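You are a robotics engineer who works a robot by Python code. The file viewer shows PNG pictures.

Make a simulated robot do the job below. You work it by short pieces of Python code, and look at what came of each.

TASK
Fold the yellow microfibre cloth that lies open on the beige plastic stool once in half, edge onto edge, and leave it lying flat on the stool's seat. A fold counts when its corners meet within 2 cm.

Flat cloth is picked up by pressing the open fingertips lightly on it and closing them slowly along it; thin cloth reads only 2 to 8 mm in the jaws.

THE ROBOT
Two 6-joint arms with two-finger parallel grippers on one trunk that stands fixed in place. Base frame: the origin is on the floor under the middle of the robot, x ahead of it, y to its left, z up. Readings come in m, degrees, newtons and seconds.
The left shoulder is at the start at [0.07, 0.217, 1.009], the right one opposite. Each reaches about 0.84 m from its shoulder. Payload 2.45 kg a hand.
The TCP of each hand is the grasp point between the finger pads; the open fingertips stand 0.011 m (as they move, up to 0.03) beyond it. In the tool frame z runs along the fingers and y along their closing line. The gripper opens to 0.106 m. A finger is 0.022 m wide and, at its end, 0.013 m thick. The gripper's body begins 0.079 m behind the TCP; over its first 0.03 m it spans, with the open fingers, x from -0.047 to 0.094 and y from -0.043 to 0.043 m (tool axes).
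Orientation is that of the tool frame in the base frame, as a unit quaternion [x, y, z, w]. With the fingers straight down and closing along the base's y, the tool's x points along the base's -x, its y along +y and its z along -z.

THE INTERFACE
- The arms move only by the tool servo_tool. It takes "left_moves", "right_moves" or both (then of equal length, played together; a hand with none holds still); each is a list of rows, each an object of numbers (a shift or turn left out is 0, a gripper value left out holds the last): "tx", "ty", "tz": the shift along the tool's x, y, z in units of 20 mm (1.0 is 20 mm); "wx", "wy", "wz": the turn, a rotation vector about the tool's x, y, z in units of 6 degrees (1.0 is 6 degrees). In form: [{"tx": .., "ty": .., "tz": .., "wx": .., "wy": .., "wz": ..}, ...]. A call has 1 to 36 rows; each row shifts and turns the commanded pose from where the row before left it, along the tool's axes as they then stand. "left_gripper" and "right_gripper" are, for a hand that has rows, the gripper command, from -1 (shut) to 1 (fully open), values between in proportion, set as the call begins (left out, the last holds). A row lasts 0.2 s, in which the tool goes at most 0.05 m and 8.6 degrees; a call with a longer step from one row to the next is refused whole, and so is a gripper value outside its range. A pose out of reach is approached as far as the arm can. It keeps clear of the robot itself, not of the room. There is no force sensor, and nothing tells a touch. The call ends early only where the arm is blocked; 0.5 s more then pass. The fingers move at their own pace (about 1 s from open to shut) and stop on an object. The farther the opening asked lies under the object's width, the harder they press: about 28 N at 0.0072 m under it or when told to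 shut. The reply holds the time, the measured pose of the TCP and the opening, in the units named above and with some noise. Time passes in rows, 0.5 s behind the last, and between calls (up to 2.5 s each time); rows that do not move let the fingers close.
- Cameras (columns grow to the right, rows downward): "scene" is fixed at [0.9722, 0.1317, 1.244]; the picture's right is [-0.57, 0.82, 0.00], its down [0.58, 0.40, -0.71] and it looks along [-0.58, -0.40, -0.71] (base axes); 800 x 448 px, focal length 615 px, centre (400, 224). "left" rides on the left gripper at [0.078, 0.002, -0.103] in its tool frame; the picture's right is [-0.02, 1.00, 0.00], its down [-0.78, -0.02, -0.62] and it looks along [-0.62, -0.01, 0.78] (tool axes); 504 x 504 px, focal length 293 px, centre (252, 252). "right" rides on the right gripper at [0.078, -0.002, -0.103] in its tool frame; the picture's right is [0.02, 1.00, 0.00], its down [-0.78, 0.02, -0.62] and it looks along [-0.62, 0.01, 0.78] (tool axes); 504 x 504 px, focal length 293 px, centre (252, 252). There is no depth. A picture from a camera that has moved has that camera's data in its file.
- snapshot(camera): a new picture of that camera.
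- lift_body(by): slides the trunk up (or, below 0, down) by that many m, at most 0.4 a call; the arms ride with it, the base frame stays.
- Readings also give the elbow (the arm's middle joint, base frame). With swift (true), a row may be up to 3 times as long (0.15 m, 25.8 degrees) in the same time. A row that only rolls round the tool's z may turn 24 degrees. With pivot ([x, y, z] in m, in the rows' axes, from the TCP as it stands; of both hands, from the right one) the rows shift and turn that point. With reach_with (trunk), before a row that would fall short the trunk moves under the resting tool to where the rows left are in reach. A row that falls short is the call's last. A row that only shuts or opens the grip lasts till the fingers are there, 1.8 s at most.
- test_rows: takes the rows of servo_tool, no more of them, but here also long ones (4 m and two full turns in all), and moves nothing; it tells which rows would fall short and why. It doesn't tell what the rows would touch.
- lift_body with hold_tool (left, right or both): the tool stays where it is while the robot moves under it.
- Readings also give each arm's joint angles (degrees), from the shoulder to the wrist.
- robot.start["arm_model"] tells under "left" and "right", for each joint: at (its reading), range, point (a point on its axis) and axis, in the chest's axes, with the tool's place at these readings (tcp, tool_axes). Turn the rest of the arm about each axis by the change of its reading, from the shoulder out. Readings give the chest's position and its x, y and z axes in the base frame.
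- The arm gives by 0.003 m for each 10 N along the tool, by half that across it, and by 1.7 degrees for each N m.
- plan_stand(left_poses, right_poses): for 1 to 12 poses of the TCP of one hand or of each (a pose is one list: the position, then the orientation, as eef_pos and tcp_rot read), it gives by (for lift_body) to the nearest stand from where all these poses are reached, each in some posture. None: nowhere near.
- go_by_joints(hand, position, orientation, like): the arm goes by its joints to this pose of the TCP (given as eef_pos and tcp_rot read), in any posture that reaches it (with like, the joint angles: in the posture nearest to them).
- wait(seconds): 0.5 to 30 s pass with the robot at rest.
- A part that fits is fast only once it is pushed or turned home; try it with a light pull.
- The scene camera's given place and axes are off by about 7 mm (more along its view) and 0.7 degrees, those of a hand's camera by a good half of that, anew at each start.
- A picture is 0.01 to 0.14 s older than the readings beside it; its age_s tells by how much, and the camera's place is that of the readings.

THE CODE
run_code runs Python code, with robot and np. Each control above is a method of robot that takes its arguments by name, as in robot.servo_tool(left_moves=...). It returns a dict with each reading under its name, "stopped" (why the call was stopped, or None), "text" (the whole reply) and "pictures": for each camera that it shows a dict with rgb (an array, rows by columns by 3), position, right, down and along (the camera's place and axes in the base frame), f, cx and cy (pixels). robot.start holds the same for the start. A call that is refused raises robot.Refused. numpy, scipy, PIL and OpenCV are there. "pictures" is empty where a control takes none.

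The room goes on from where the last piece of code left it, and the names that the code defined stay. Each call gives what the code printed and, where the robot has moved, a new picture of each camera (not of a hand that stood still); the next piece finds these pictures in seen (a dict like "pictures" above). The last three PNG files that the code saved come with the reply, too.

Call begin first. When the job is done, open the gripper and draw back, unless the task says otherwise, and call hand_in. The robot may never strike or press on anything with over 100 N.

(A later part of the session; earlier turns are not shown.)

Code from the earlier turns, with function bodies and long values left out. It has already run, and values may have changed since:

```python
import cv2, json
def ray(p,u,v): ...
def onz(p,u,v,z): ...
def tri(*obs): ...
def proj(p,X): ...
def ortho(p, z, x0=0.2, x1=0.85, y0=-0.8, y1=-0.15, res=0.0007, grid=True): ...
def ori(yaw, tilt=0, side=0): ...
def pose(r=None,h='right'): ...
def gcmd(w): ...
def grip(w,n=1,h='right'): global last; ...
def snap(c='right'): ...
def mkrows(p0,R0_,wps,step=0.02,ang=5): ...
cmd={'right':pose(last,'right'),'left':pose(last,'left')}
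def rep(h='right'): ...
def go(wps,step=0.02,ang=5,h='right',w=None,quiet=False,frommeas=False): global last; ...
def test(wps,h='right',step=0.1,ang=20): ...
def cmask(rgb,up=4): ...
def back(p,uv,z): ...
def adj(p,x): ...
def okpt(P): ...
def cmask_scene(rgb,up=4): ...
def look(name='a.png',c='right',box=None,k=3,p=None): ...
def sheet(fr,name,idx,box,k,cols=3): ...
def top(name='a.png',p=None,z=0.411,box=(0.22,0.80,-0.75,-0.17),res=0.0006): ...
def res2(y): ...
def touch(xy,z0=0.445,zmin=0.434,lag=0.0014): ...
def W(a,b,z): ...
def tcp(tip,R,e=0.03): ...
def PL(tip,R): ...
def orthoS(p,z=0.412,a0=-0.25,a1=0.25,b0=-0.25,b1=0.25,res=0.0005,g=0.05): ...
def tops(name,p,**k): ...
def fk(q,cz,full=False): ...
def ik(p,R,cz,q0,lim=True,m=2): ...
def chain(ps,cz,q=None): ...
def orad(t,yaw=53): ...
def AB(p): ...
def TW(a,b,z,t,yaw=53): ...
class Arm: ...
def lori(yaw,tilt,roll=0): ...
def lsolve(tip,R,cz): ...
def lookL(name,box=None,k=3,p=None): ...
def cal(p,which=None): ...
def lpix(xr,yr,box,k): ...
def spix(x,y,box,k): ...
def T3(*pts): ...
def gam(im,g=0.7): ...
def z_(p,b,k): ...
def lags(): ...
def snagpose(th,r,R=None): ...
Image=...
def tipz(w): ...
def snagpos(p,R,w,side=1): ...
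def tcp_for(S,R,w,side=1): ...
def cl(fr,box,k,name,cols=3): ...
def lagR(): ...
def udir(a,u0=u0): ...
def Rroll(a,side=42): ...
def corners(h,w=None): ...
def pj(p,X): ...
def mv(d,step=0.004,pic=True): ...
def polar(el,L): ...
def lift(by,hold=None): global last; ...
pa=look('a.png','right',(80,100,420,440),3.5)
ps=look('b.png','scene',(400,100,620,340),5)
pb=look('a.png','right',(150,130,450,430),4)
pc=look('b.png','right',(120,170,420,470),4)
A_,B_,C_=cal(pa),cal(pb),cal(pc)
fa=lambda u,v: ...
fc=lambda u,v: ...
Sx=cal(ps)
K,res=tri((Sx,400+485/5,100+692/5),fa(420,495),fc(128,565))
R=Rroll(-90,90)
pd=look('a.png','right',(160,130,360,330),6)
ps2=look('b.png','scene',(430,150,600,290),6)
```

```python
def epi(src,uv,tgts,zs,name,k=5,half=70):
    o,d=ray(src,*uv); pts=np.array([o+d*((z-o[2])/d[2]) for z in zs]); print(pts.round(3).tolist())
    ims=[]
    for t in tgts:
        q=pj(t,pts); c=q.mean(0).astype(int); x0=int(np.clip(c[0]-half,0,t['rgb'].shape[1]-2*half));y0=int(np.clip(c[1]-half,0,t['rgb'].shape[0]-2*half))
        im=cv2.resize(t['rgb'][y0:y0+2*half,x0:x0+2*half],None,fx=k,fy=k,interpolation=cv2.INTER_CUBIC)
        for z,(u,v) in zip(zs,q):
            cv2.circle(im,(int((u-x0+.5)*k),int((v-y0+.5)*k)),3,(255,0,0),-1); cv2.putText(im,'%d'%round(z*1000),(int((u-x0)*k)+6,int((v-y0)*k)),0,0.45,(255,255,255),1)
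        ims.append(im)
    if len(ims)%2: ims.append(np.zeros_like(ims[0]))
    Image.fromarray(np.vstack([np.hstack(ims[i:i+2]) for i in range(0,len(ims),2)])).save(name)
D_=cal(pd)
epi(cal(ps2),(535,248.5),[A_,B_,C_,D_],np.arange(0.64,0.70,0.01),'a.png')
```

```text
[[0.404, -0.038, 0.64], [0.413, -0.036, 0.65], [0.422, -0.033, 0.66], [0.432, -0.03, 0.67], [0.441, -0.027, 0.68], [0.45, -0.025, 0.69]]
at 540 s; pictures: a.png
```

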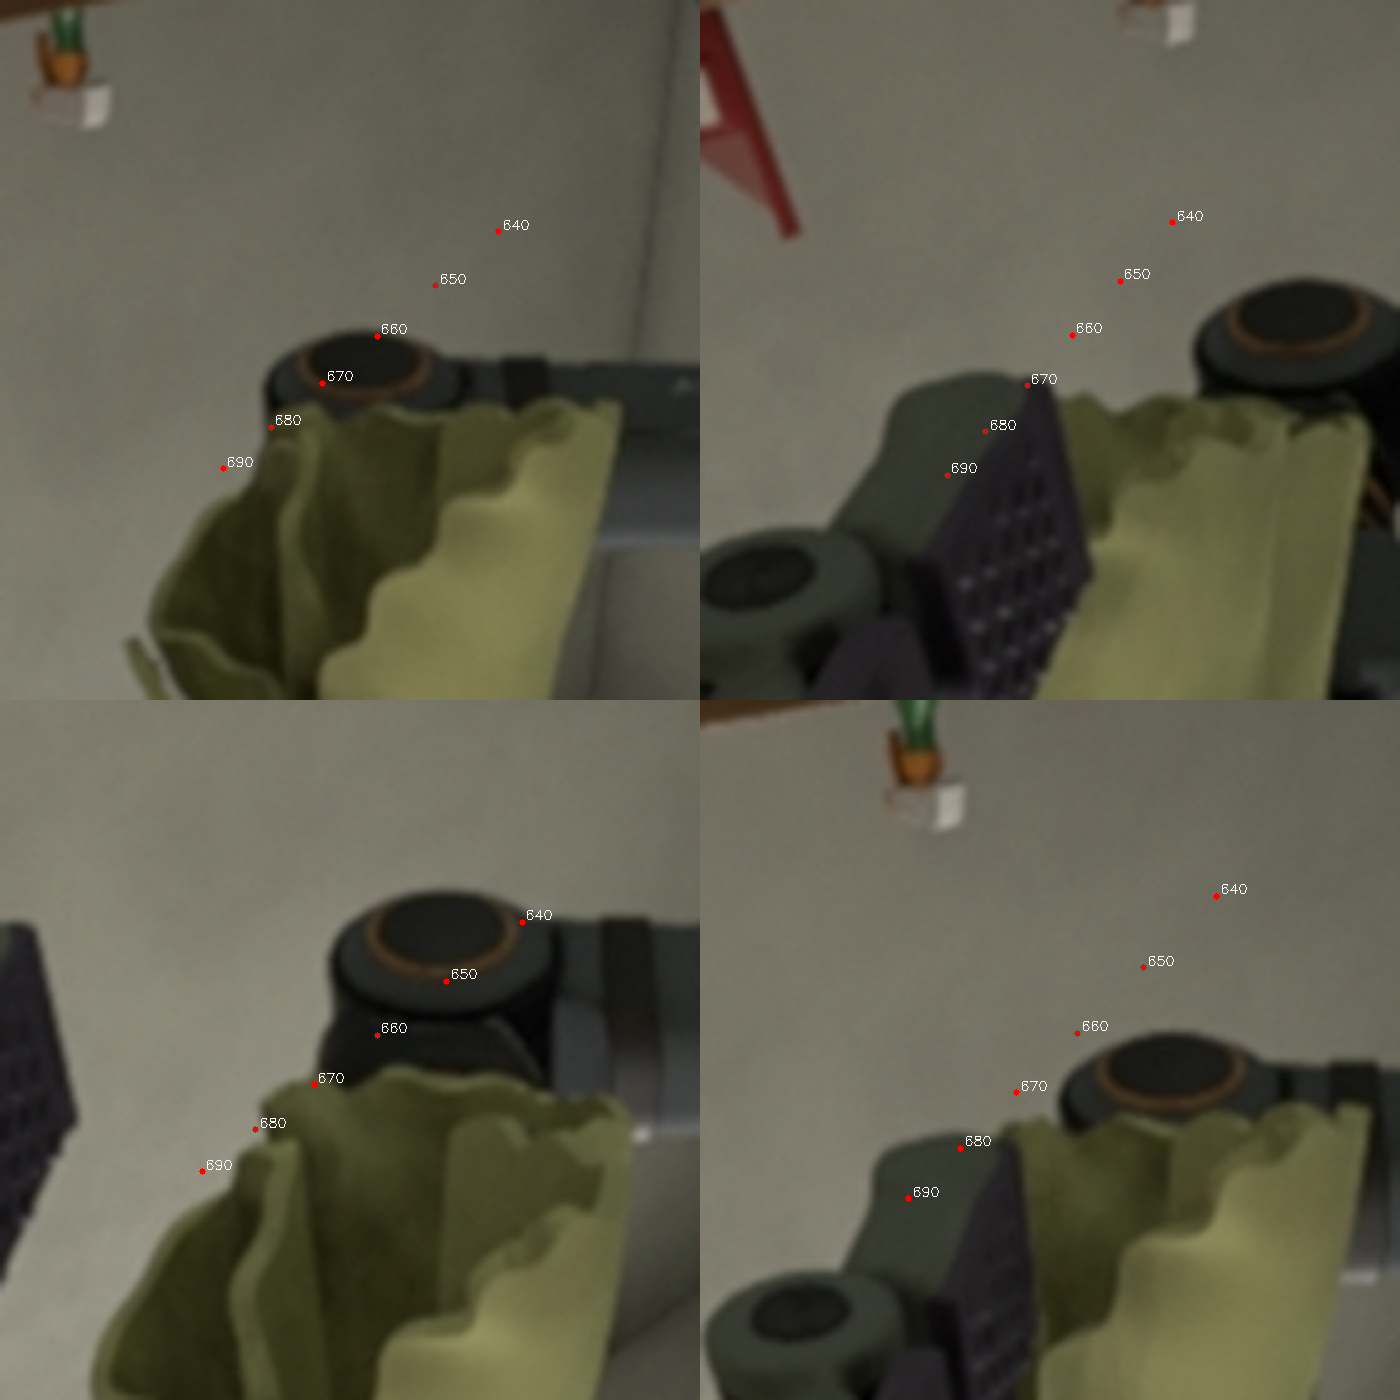

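```python
print(tri((A_,283.3,193),(D_,251,192.5),(C_,252.5,266)))
go([(np.array([0.396,-0.10,0.66]),R)],step=0.008,w=0.03); f1=snap('right')
go([(np.array([0.396,-0.084,0.664]),R)],step=0.006); f2=snap('right')
cl([f1['rgb'],f2['rgb']],(170,160,340,360),4.3,'a.png',2); look('b.png','scene',(430,150,600,290),6); look('c.png','left',(150,250,360,470),4)
```

```text
(array([ 0.3984, -0.0829,  0.6459]), [np.float64(0.0006387173354624989), np.float64(0.002714928054187414), np.float64(0.0020975902047333725)])
right pos [ 0.3982 -0.0999  0.6614] err [2.2 0.1 1.4] rot err [ 0.5 -0.1  0.1] w 0.0295 J [4.3, 11.8, 0.0, 59.3, 100.6, -96.3, -116.1] elb [0.1215, -0.2779, 0.8276] chest 1.1149 stop None
right pos [ 0.3969 -0.0838  0.6646] err [0.9 0.2 0.6] rot err [ 0.6 -0.1 -0.1] w 0.0295 J [3.2, 10.0, 0.0, 61.9, 99.3, -95.0, -114.7] elb [0.115, -0.2666, 0.8257] chest 1.1149 stop None
at 543 s; pictures: scene, right, a.png, b.png, c.png
```

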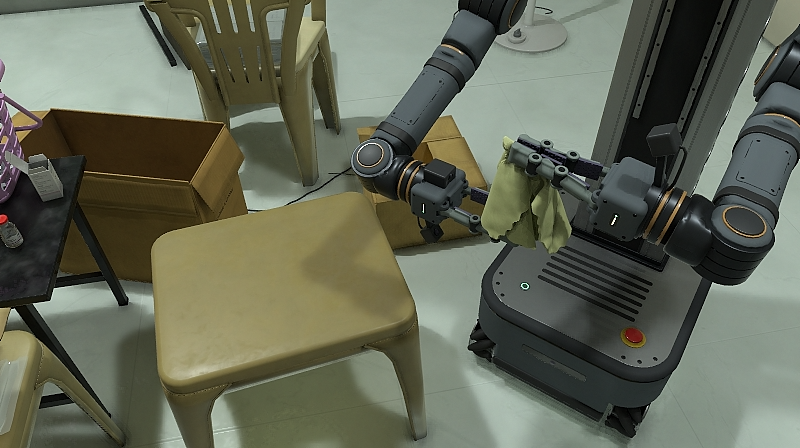

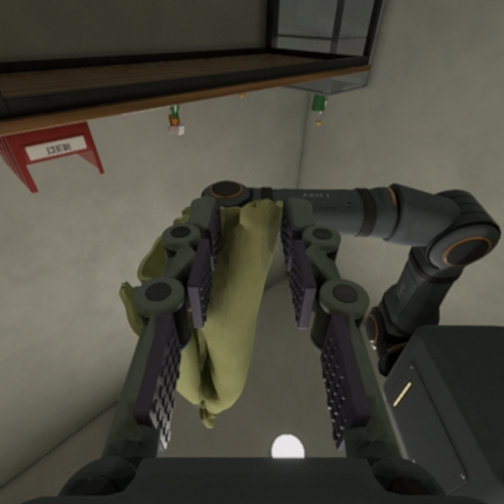

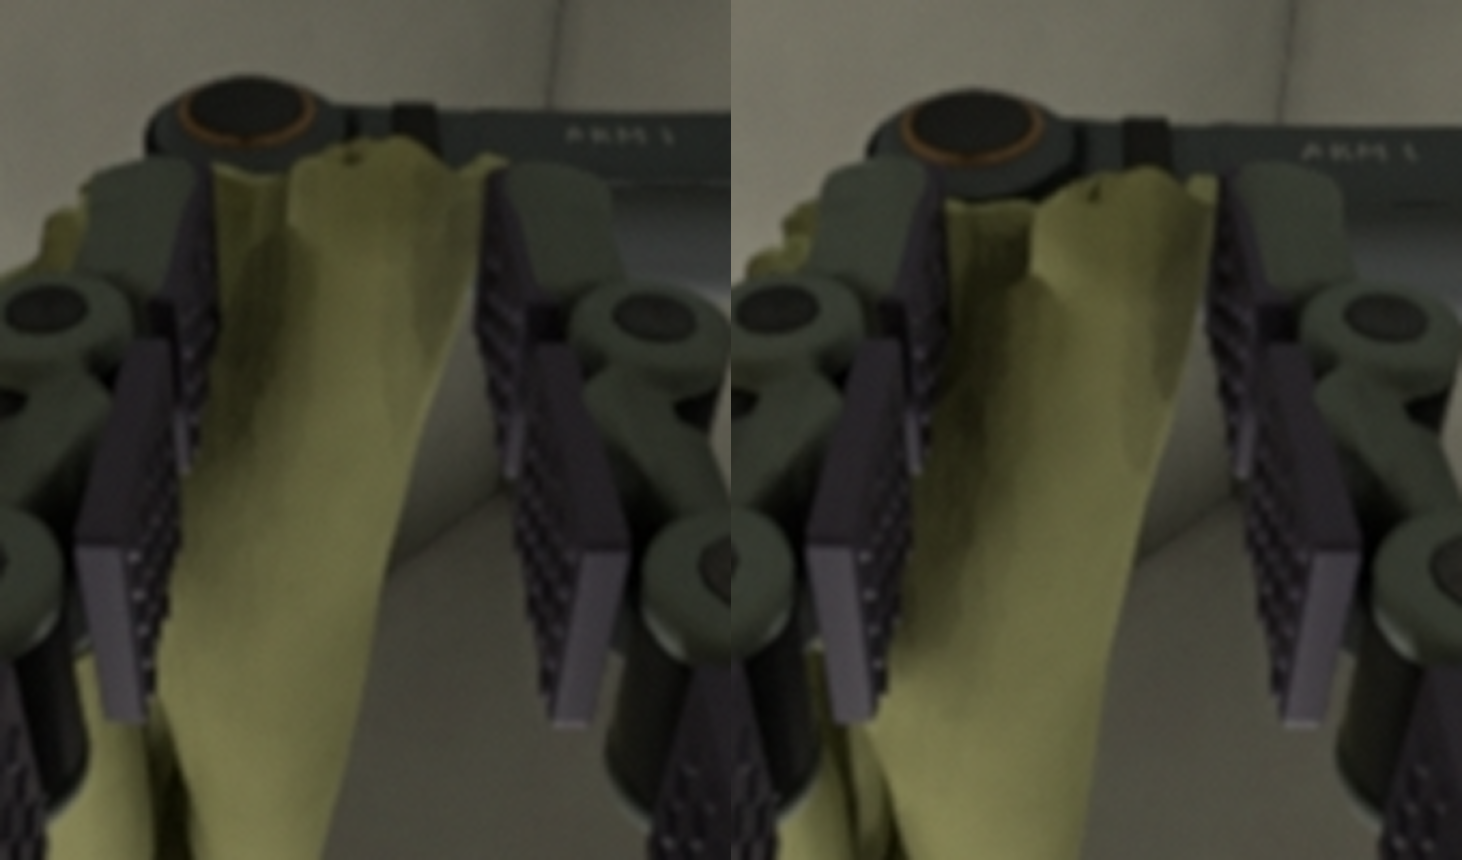

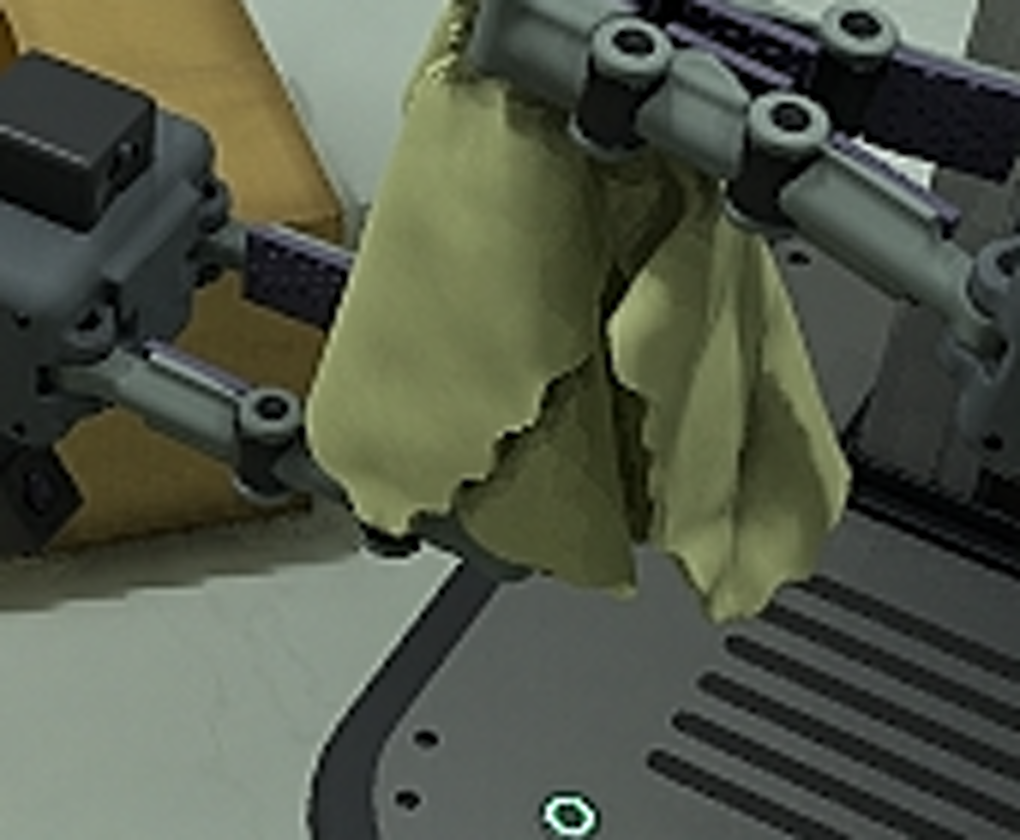

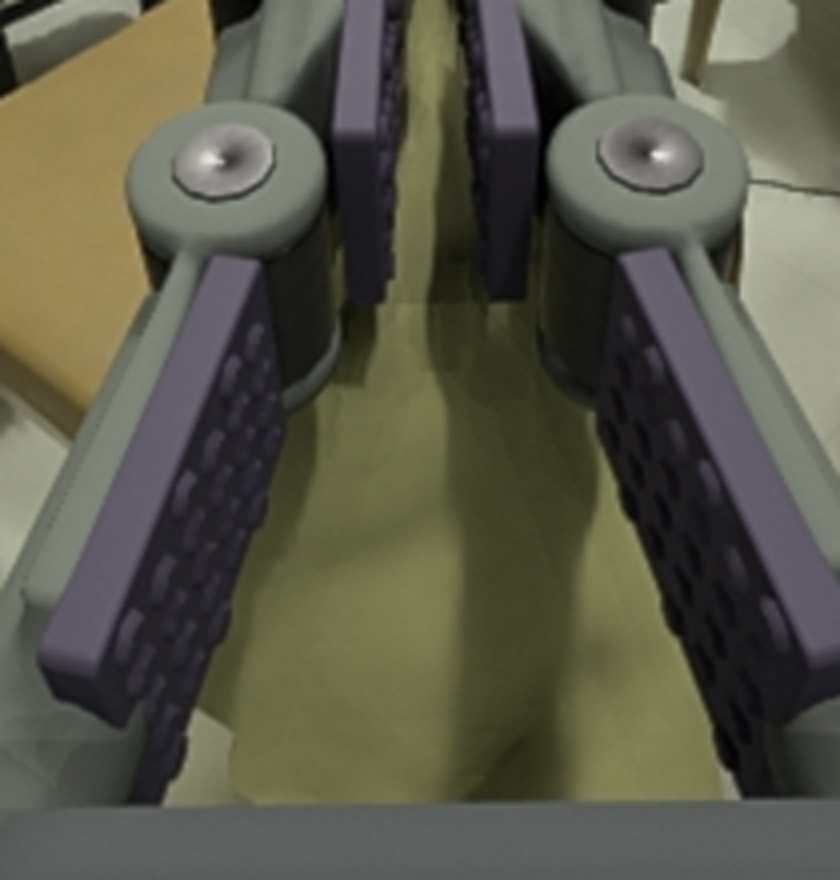

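```python
go([(np.array([0.40,-0.15,0.65]),R)],step=0.012,w=0.06)
pl,Rl=cmd['left']
wr=pl-Rl.apply([0,0,0.2])
for t in (110,120,130):
    Rn=lori(-90,t,-180); pn=wr+Rn.apply([0,0,0.2]); print(t,pn); test([(pn,Rn)],'left',0.015,4)
Rn=lori(-90,120,-180); pn=wr+Rn.apply([0,0,0.2])
go([(pn,Rn)],step=0.012,ang=3,h='left')
last=robot.wait(seconds=1.5)
for sd in (105,115,125,135):
    Rt=Rroll(-90,sd); print(sd); test([(np.array([0.44,-0.12,0.72]),Rt),(np.array([0.45,-0.09,0.76]),Rt)],'right',0.02,5)
ps=look('b.png','scene',(430,60,620,260),6); pa=look('a.png','right',(120,200,400,480),4)
```

```text
right pos [ 0.4015 -0.1491  0.6512] err [1.5 0.9 1.2] rot err [ 0.7 -0.1  0.1] w 0.0595 J [9.0, 16.2, 0.0, 48.8, 102.9, -101.0, -121.1] elb [0.1434, -0.2988, 0.8382] chest 1.1149 stop None
110 [ 0.4267 -0.0387  0.8599]
every row is in reach
120 [ 0.4267 -0.024   0.8915]
every row is in reach
130 [ 0.4267 -0.004   0.92  ]
every row is in reach
left pos [ 0.4265 -0.0224  0.8937] err [-0.2     1.5661  2.2311] rot err [ 0.2  0.2 -0.1] w 0.0045 J [0.6, -8.6, 0.0, 88.6, 111.2, -90.2, 89.3] elb [0.0999, 0.1725, 0.821] chest 1.1149 stop None
105
every row is in reach
115
every row is in reach
125
right hand would fall short: row 5, 6, 7 (row 5: joint 5 at its end (1 is at the shoulder); short by 0.009 m and 4.0 degrees; another posture of the arm reaches the last pose; with reach_with the robot looks for a place from which the rows are in reach)
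135
right hand would fall short: row 5, 6, 7, 8, 9 (row 5: joint 5 at its end (1 is at the shoulder); short by 0.007 m and 4.0 degrees; the last pose is in reach with the trunk moved by -0.1 m; with reach_with the robot looks for a place from which the rows are in reach)
at 549 s; pictures: scene, right, left, b.png, a.png
```

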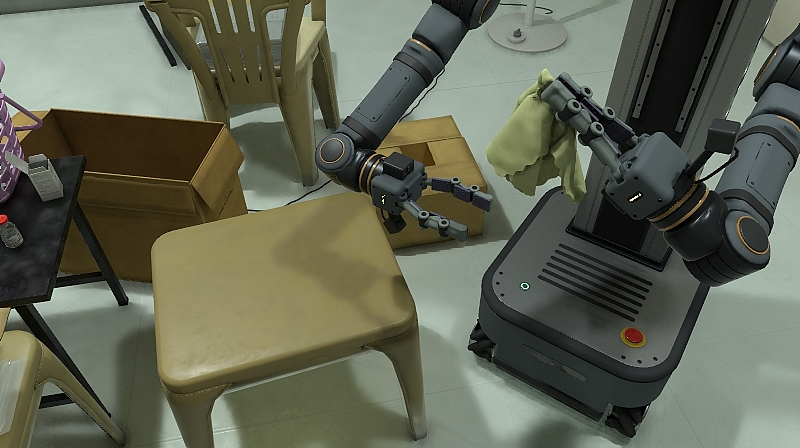

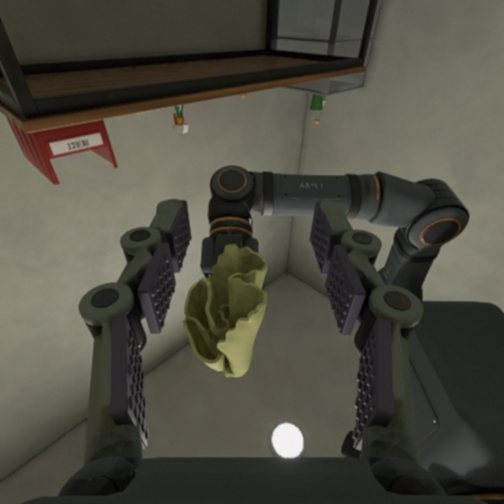

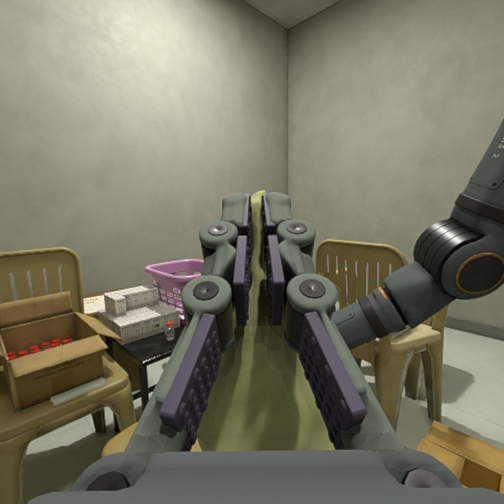

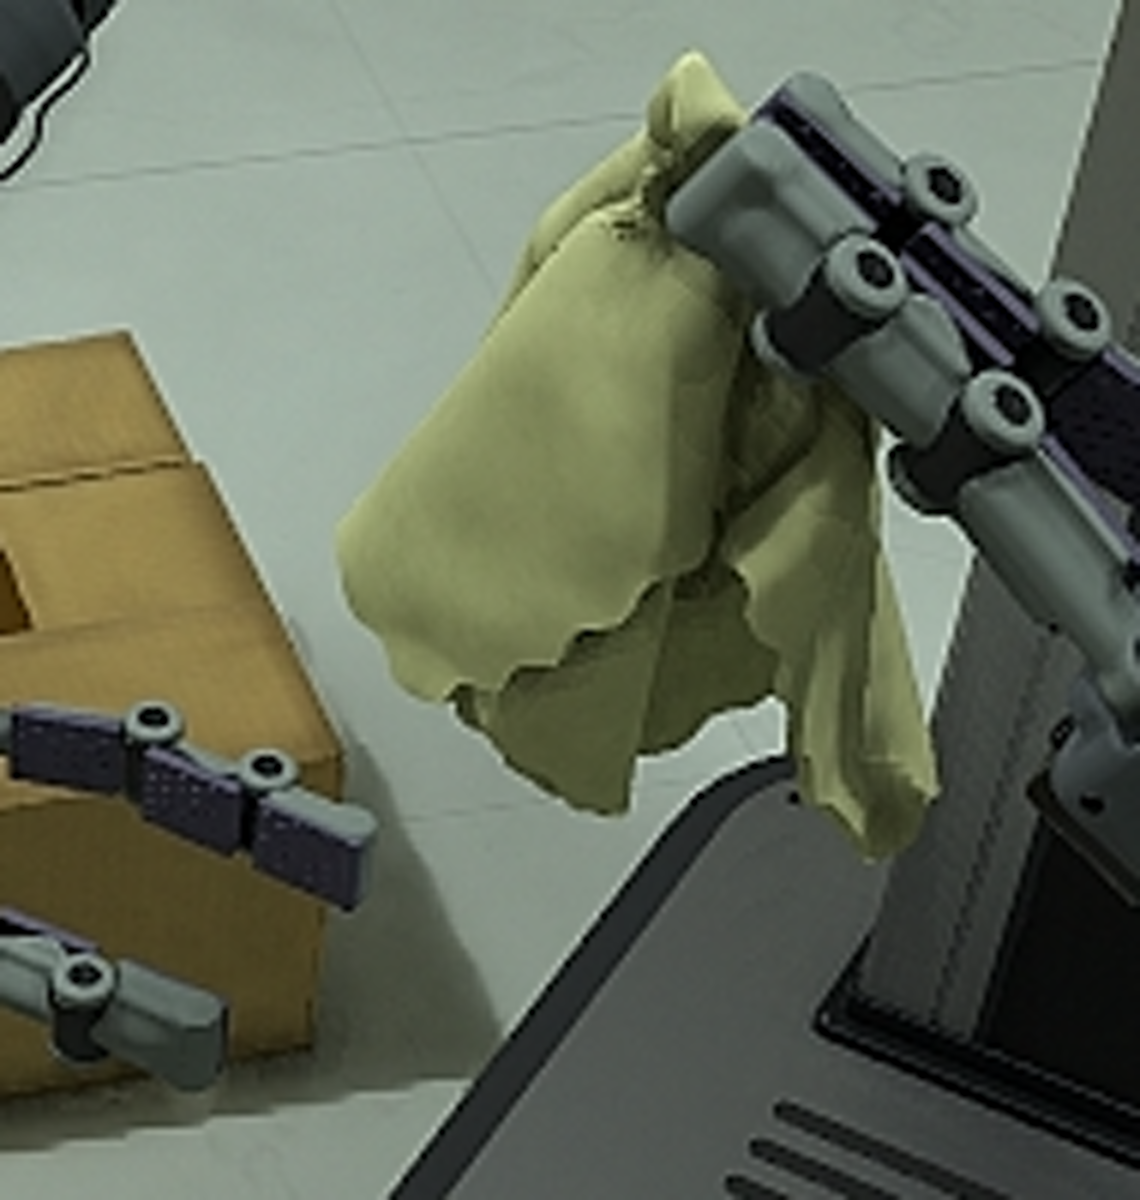

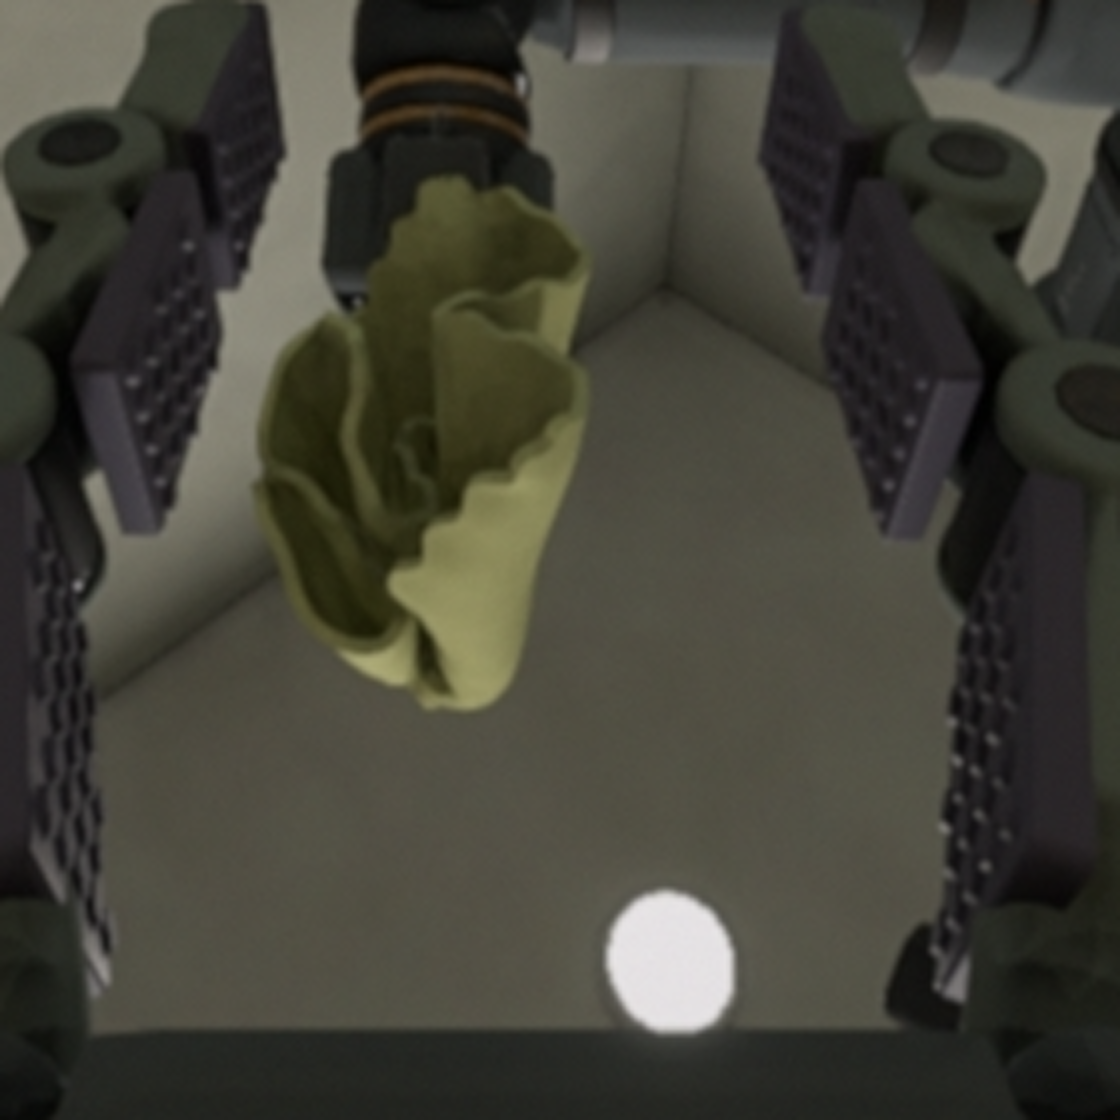

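```python
Sx=cal(ps);A_=cal(pa)
K,res=tri((Sx,430+442/6,60+702/6),(A_,120+255/4,200+487/4)); print(K,res)
print('hem -y',tri((Sx,430+340/6,60+545/6),(A_,210,362)))
print('scallop',tri((Sx,430+395/6,60+675/6),(A_,120+275/4,200+560/4)))
print('far corner',tri((Sx,430+622/6,60+812/6),(A_,120+440/4,200+180/4)),tri((Sx,430+622/6,60+812/6),(A_,120+335/4,200+315/4)))
print('crumpled',tri((Sx,430+875/6,60+858/6),(A_,120+335/4,200+315/4)),tri((Sx,430+875/6,60+858/6),(A_,120+440/4,200+180/4)))
R=Rroll(-90,115)
zt=R.apply([0,0,1])
go([(tcp(K-zt*0.03+[0,0,-0.012],R),R)],step=0.015,w=0.025)
pb=look('a.png','right',(150,150,350,350),5); ps2=look('b.png','scene',(430,90,590,230),6)
```

```text
[ 0.4593 -0.0756  0.7889] [np.float64(0.0009525564041503907), np.float64(0.0009525564041504187)]
hem -y (array([ 0.4324, -0.1123,  0.7928]), [np.float64(0.0005822749475173165), np.float64(0.0005822749475173765)])
scallop (array([ 0.4526, -0.0912,  0.7873]), [np.float64(0.004395221790888839), np.float64(0.004395221790888702)])
far corner (array([ 0.4151, -0.0484,  0.7316]), [np.float64(0.006042964321367795), np.float64(0.006042964321367715)]) (array([ 0.4445, -0.0419,  0.7676]), [np.float64(0.001935413837390422), np.float64(0.001935413837390491)])
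crumpled (array([0.4575, 0.006 , 0.8026]), [np.float64(0.011412684741096014), np.float64(0.011412684741096097)]) (array([0.4224, 0.0022, 0.7614]), [np.float64(0.002293812792339056), np.float64(0.002293812792339083)])
right pos [ 0.4612 -0.1307  0.7501] err [ 1.9428 -0.6926 -1.4463] rot err [0.7 0.1 0. ] w 0.0248 J [22.1, 11.0, 0.0, 34.9, 119.2, -111.7, -116.4] elb [0.2064, -0.274, 0.8532] chest 1.1149 stop None
at 551 s; pictures: scene, right, a.png, b.png
```

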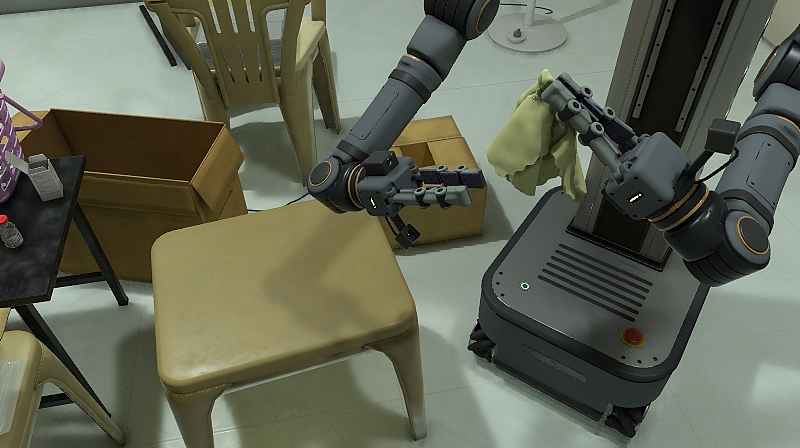

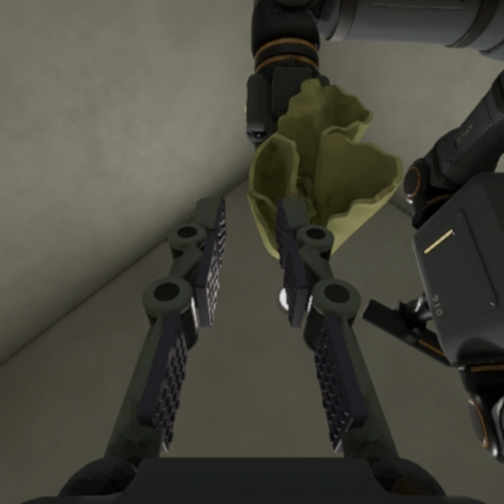

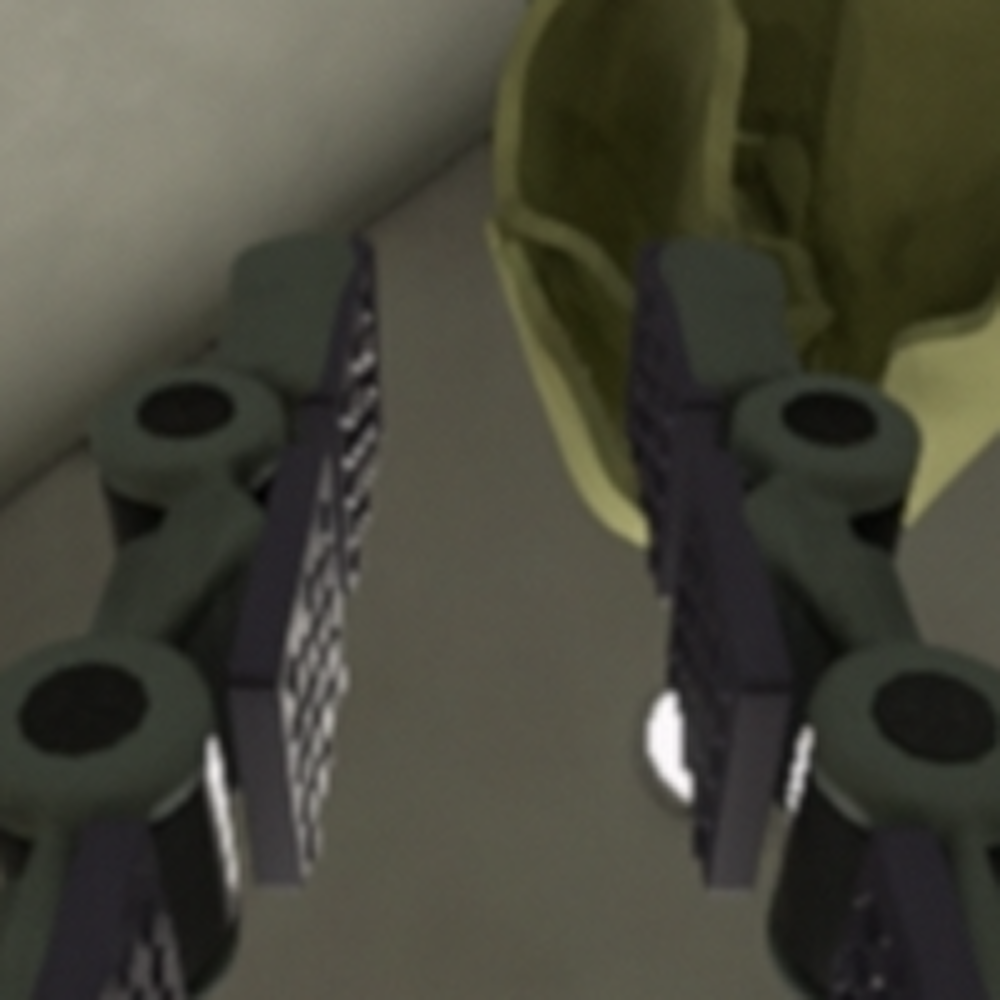

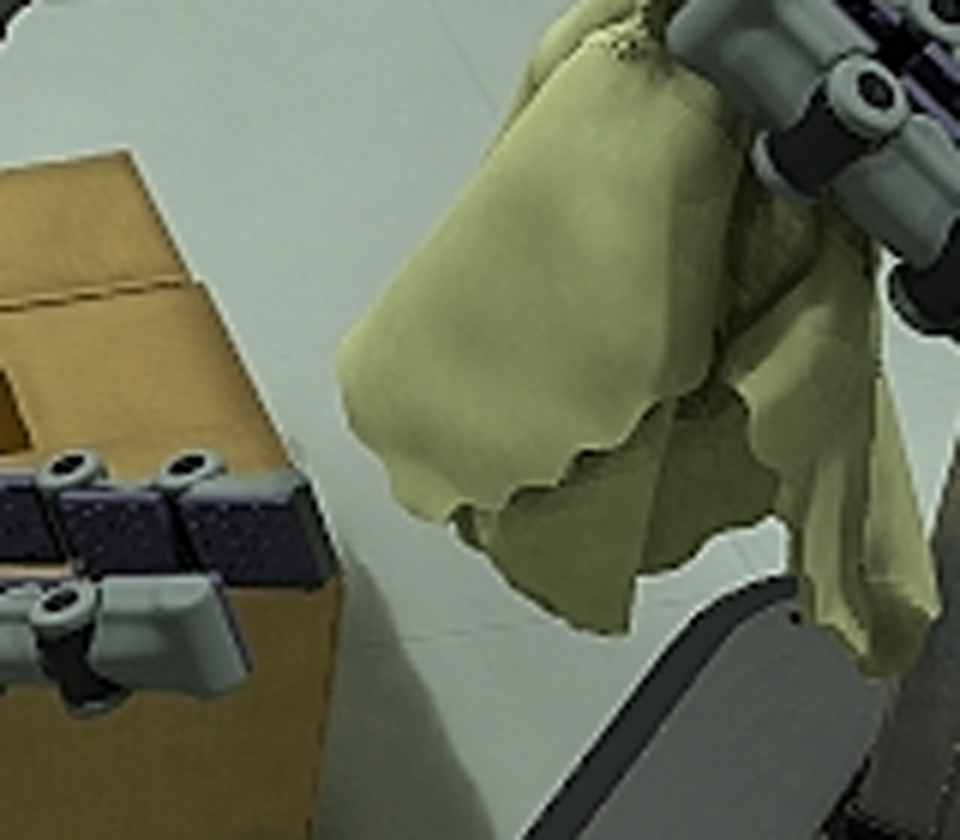

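```python
look('a.png',box=(235,65,415,265),k=6,p=pb)
look('b.png',box=(170,235,290,385),k=8,p=pa)
```

```text
at 551 s; pictures: a.png, b.png
```

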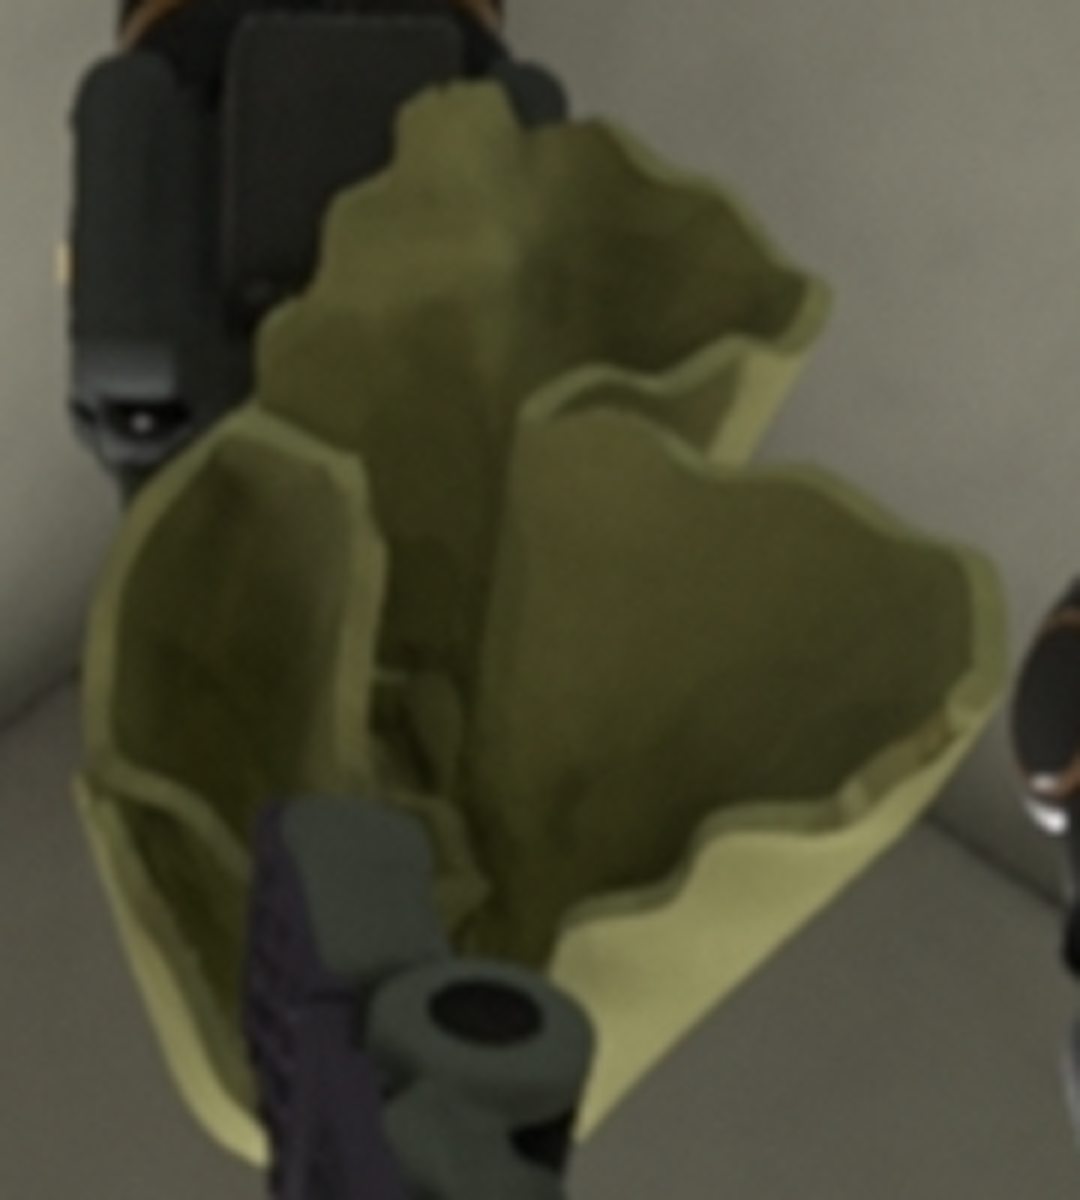

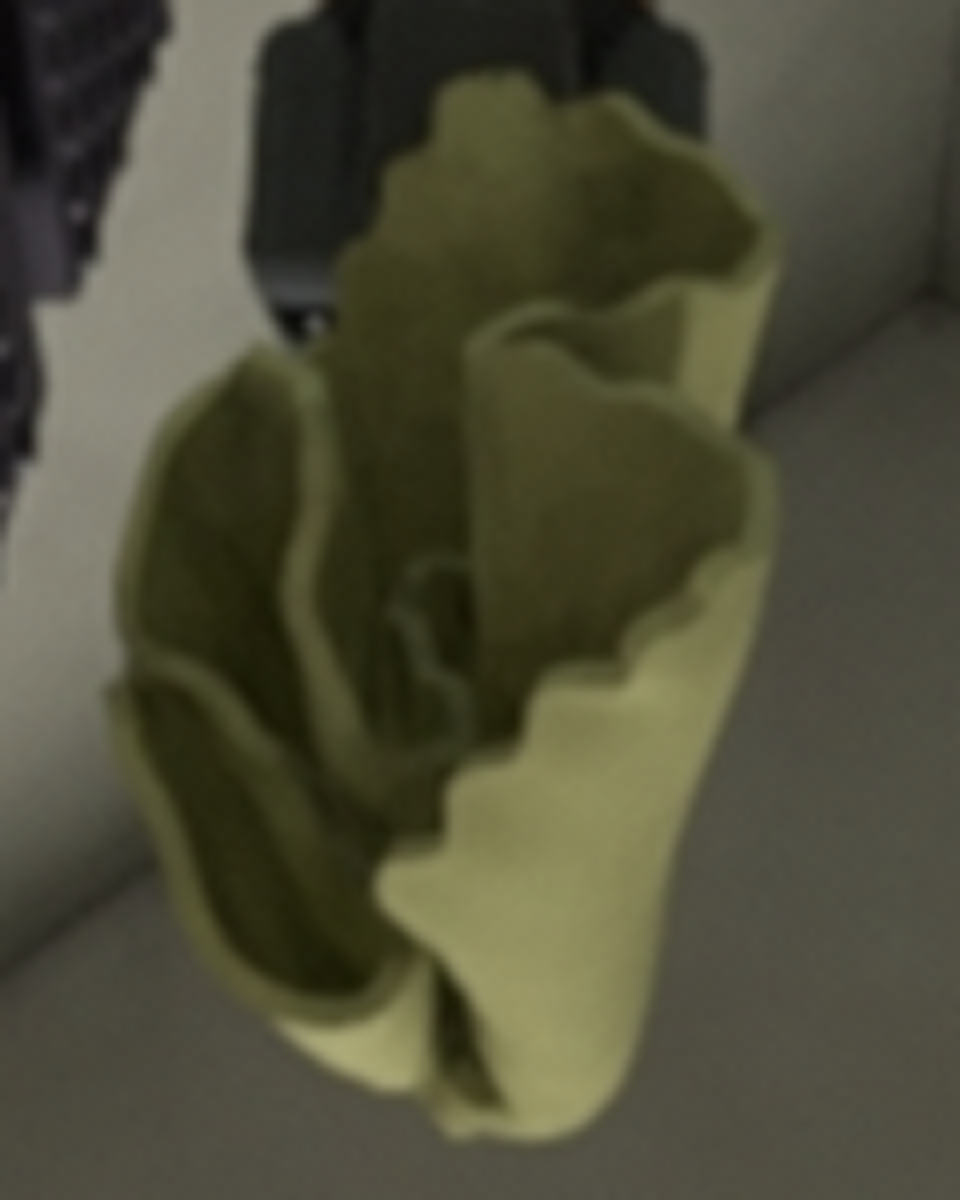

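```python
B_=cal(pb)
fb=lambda u,v:(B_,235+u/6-.4,65+v/6-.4); fa=lambda u,v:(A_,170+u/8-.4,235+v/8-.4)
for nm,b,a in [('s-3',(570,915),(452,775)),('s-2',(705,820),(538,680)),('s-1',(850,795),(632,640)),('s0',(955,705),(700,565)),('ridge',(985,570),(765,470)),('f1',(810,472),(660,388)),('f2',(620,412),(535,342)),('f3',(525,415),(472,345)),('f4',(735,345),(680,285)),('f5',(822,290),(770,235)),('f6',(600,125),(615,100)),('C',(460,85),(490,72)),('D',(250,412),(255,352)),('K',(80,780),(112,690)),('in',(100,775),(140,660))]:
    x,r=tri(fa(*a),fb(*b)); print(nm,x.round(3),round(r[0]*1000,1))
```

```text
s-3 [ 0.42  -0.098  0.773] 0.2
s-2 [ 0.411 -0.096  0.762] 0.6
s-1 [ 0.402 -0.097  0.756] 1.4
s0 [ 0.396 -0.093  0.75 ] 1.4
ridge [ 0.389 -0.077  0.753] 0.9
f1 [ 0.399 -0.063  0.756] 1.1
f2 [ 0.413 -0.051  0.761] 1.0
f3 [ 0.42  -0.047  0.765] 0.8
f4 [ 0.396 -0.031  0.769] 0.8
f5 [ 0.385 -0.021  0.771] 1.0
f6 [0.404 0.008 0.773] 1.1
C [0.421 0.009 0.769] 1.2
D [ 0.446 -0.043  0.769] 0.3
K [ 0.462 -0.066  0.799] 1.1
in [ 0.46  -0.063  0.801] 0.4
at 551 s; pictures: none, as the robot has not moved
```

```python
T=np.array([0.394,-0.066,0.761])
wp=[(tcp(np.array([0.45,-0.125,0.725]),R),R),(tcp(T+[0,-0.03,-0.04],R),R),(tcp(T+[0,0,-0.028],R),R)]
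test(wp+[(tcp(T,R),R)],'right',0.012,5)
go(wp,step=0.012,w=0.02); f1=snap('right')
go([(tcp(T+[0,0,-0.012],R),R)],step=0.006); f2=snap('right')
cl([f1['rgb'],f2['rgb']],(170,150,340,350),4.3,'a.png',2)
```

```text
right hand would fall short: row 3, 4 (row 3: joint 5 at its end (1 is at the shoulder); short by 0.014 m and 0.0 degrees; another posture of the arm reaches the last pose; with reach_with the robot looks for a place from which the rows are in reach)
right pos [ 0.4558 -0.1404  0.7361] err [ 61.8    -47.2108  15.7785] rot err [ 0.4 -0.  -0.1] w 0.0195 J [26.8, 11.3, 0.0, 23.5, 116.1, -115.4, -122.7] elb [0.2286, -0.2748, 0.8674] chest 1.1149 stop None
right pos [ 0.4573 -0.139   0.753 ] err [ 63.3    -45.8108  16.6785] rot err [ 0.3 -0.1  0. ] w 0.0195 J [20.5, 11.9, 0.0, 37.4, 120.2, -111.6, -115.5] elb [0.2002, -0.276, 0.853] chest 1.1149 stop None
at 553 s; pictures: scene, right, a.png
```

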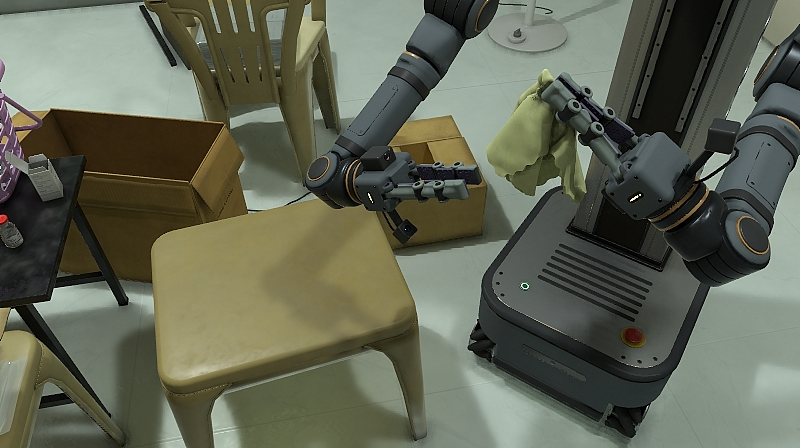

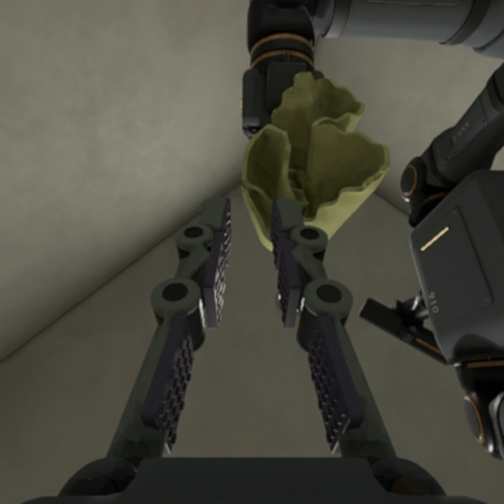

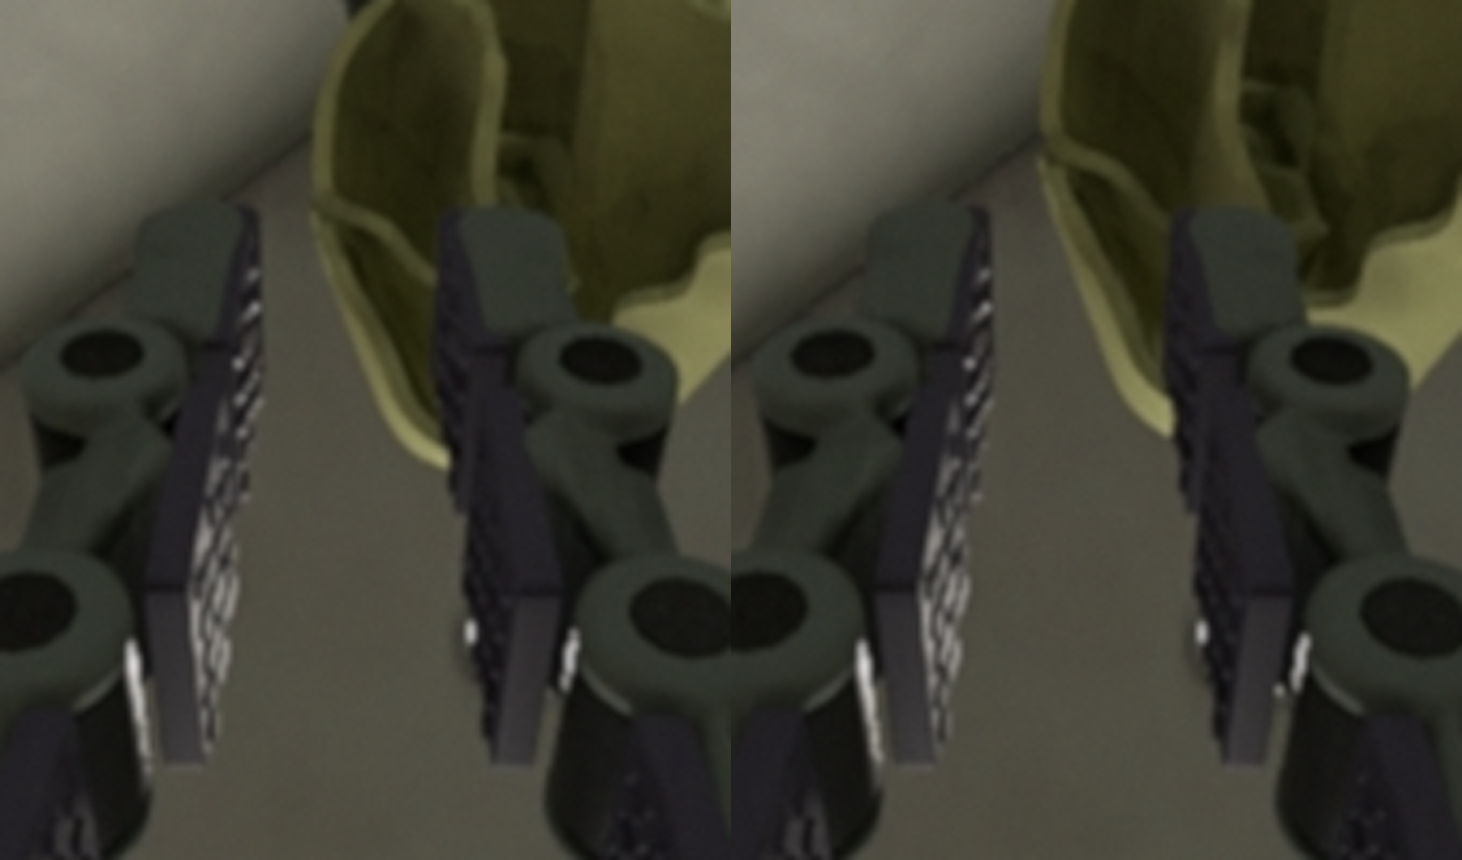

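```python
_go=go
def reach(wps,h='right',step=0.05,ang=10):
    rows=mkrows(*cmd[h],wps,step,ang)
    t=robot.test_rows(**{h+'_moves':rows[:36]})['text']
    return t
def go(wps,step=0.02,ang=5,h='right',w=None,quiet=False,frommeas=False,check=True):
    if frommeas: cmd[h]=pose(last,h)
    if check:
        rows=mkrows(*cmd[h],wps,step,ang)
        t=reach(wps,h,step,ang) if len(rows)<=36 else reach(wps,h,step*len(rows)/28,ang*len(rows)/28)
        if 'every row is in reach' not in t: raise RuntimeError(t)
    ok=_go(wps,step,ang,h,w,quiet,False)
    e=np.linalg.norm(pose(last,h)[0]-cmd[h][0])
    if not ok or e>0.012:
        cmd[h]=pose(last,h); raise RuntimeError('short %.3f '%e+last['text'])
    return ok
cmd['right']=pose(last,'right')
wp=[(tcp(np.array([0.42,-0.125,0.745]),R),R),(tcp(T+[0,-0.035,-0.035],R),R),(tcp(T+[0,0,-0.028],R),R)]
print(reach(wp+[(tcp(T,R),R)],step=0.012))
go(wp,step=0.012,w=0.02); f1=snap('right')
go([(tcp(T+[0,0,-0.012],R),R)],step=0.006); f2=snap('right')
cl([f1['rgb'],f2['rgb']],(170,150,340,350),4.3,'a.png',2)
```

```text
every row is in reach
right pos [ 0.3929 -0.0915  0.7213] err [-1.1     1.6892  0.9785] rot err [ 0.1  0.4 -0.1] w 0.0195 J [7.0, 7.9, 0.0, 50.4, 118.3, -107.5, -117.7] elb [0.1351, -0.2564, 0.8262] chest 1.1149 stop None
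right pos [ 0.3925 -0.0919  0.7357] err [-1.5     1.2892 -0.6215] rot err [ 0.   0.5 -0.2] w 0.0195 J [4.2, 8.3, 0.0, 57.6, 119.9, -105.3, -113.8] elb [0.1207, -0.2608, 0.8248] chest 1.1149 stop None
at 557 s; pictures: scene, right, a.png
```

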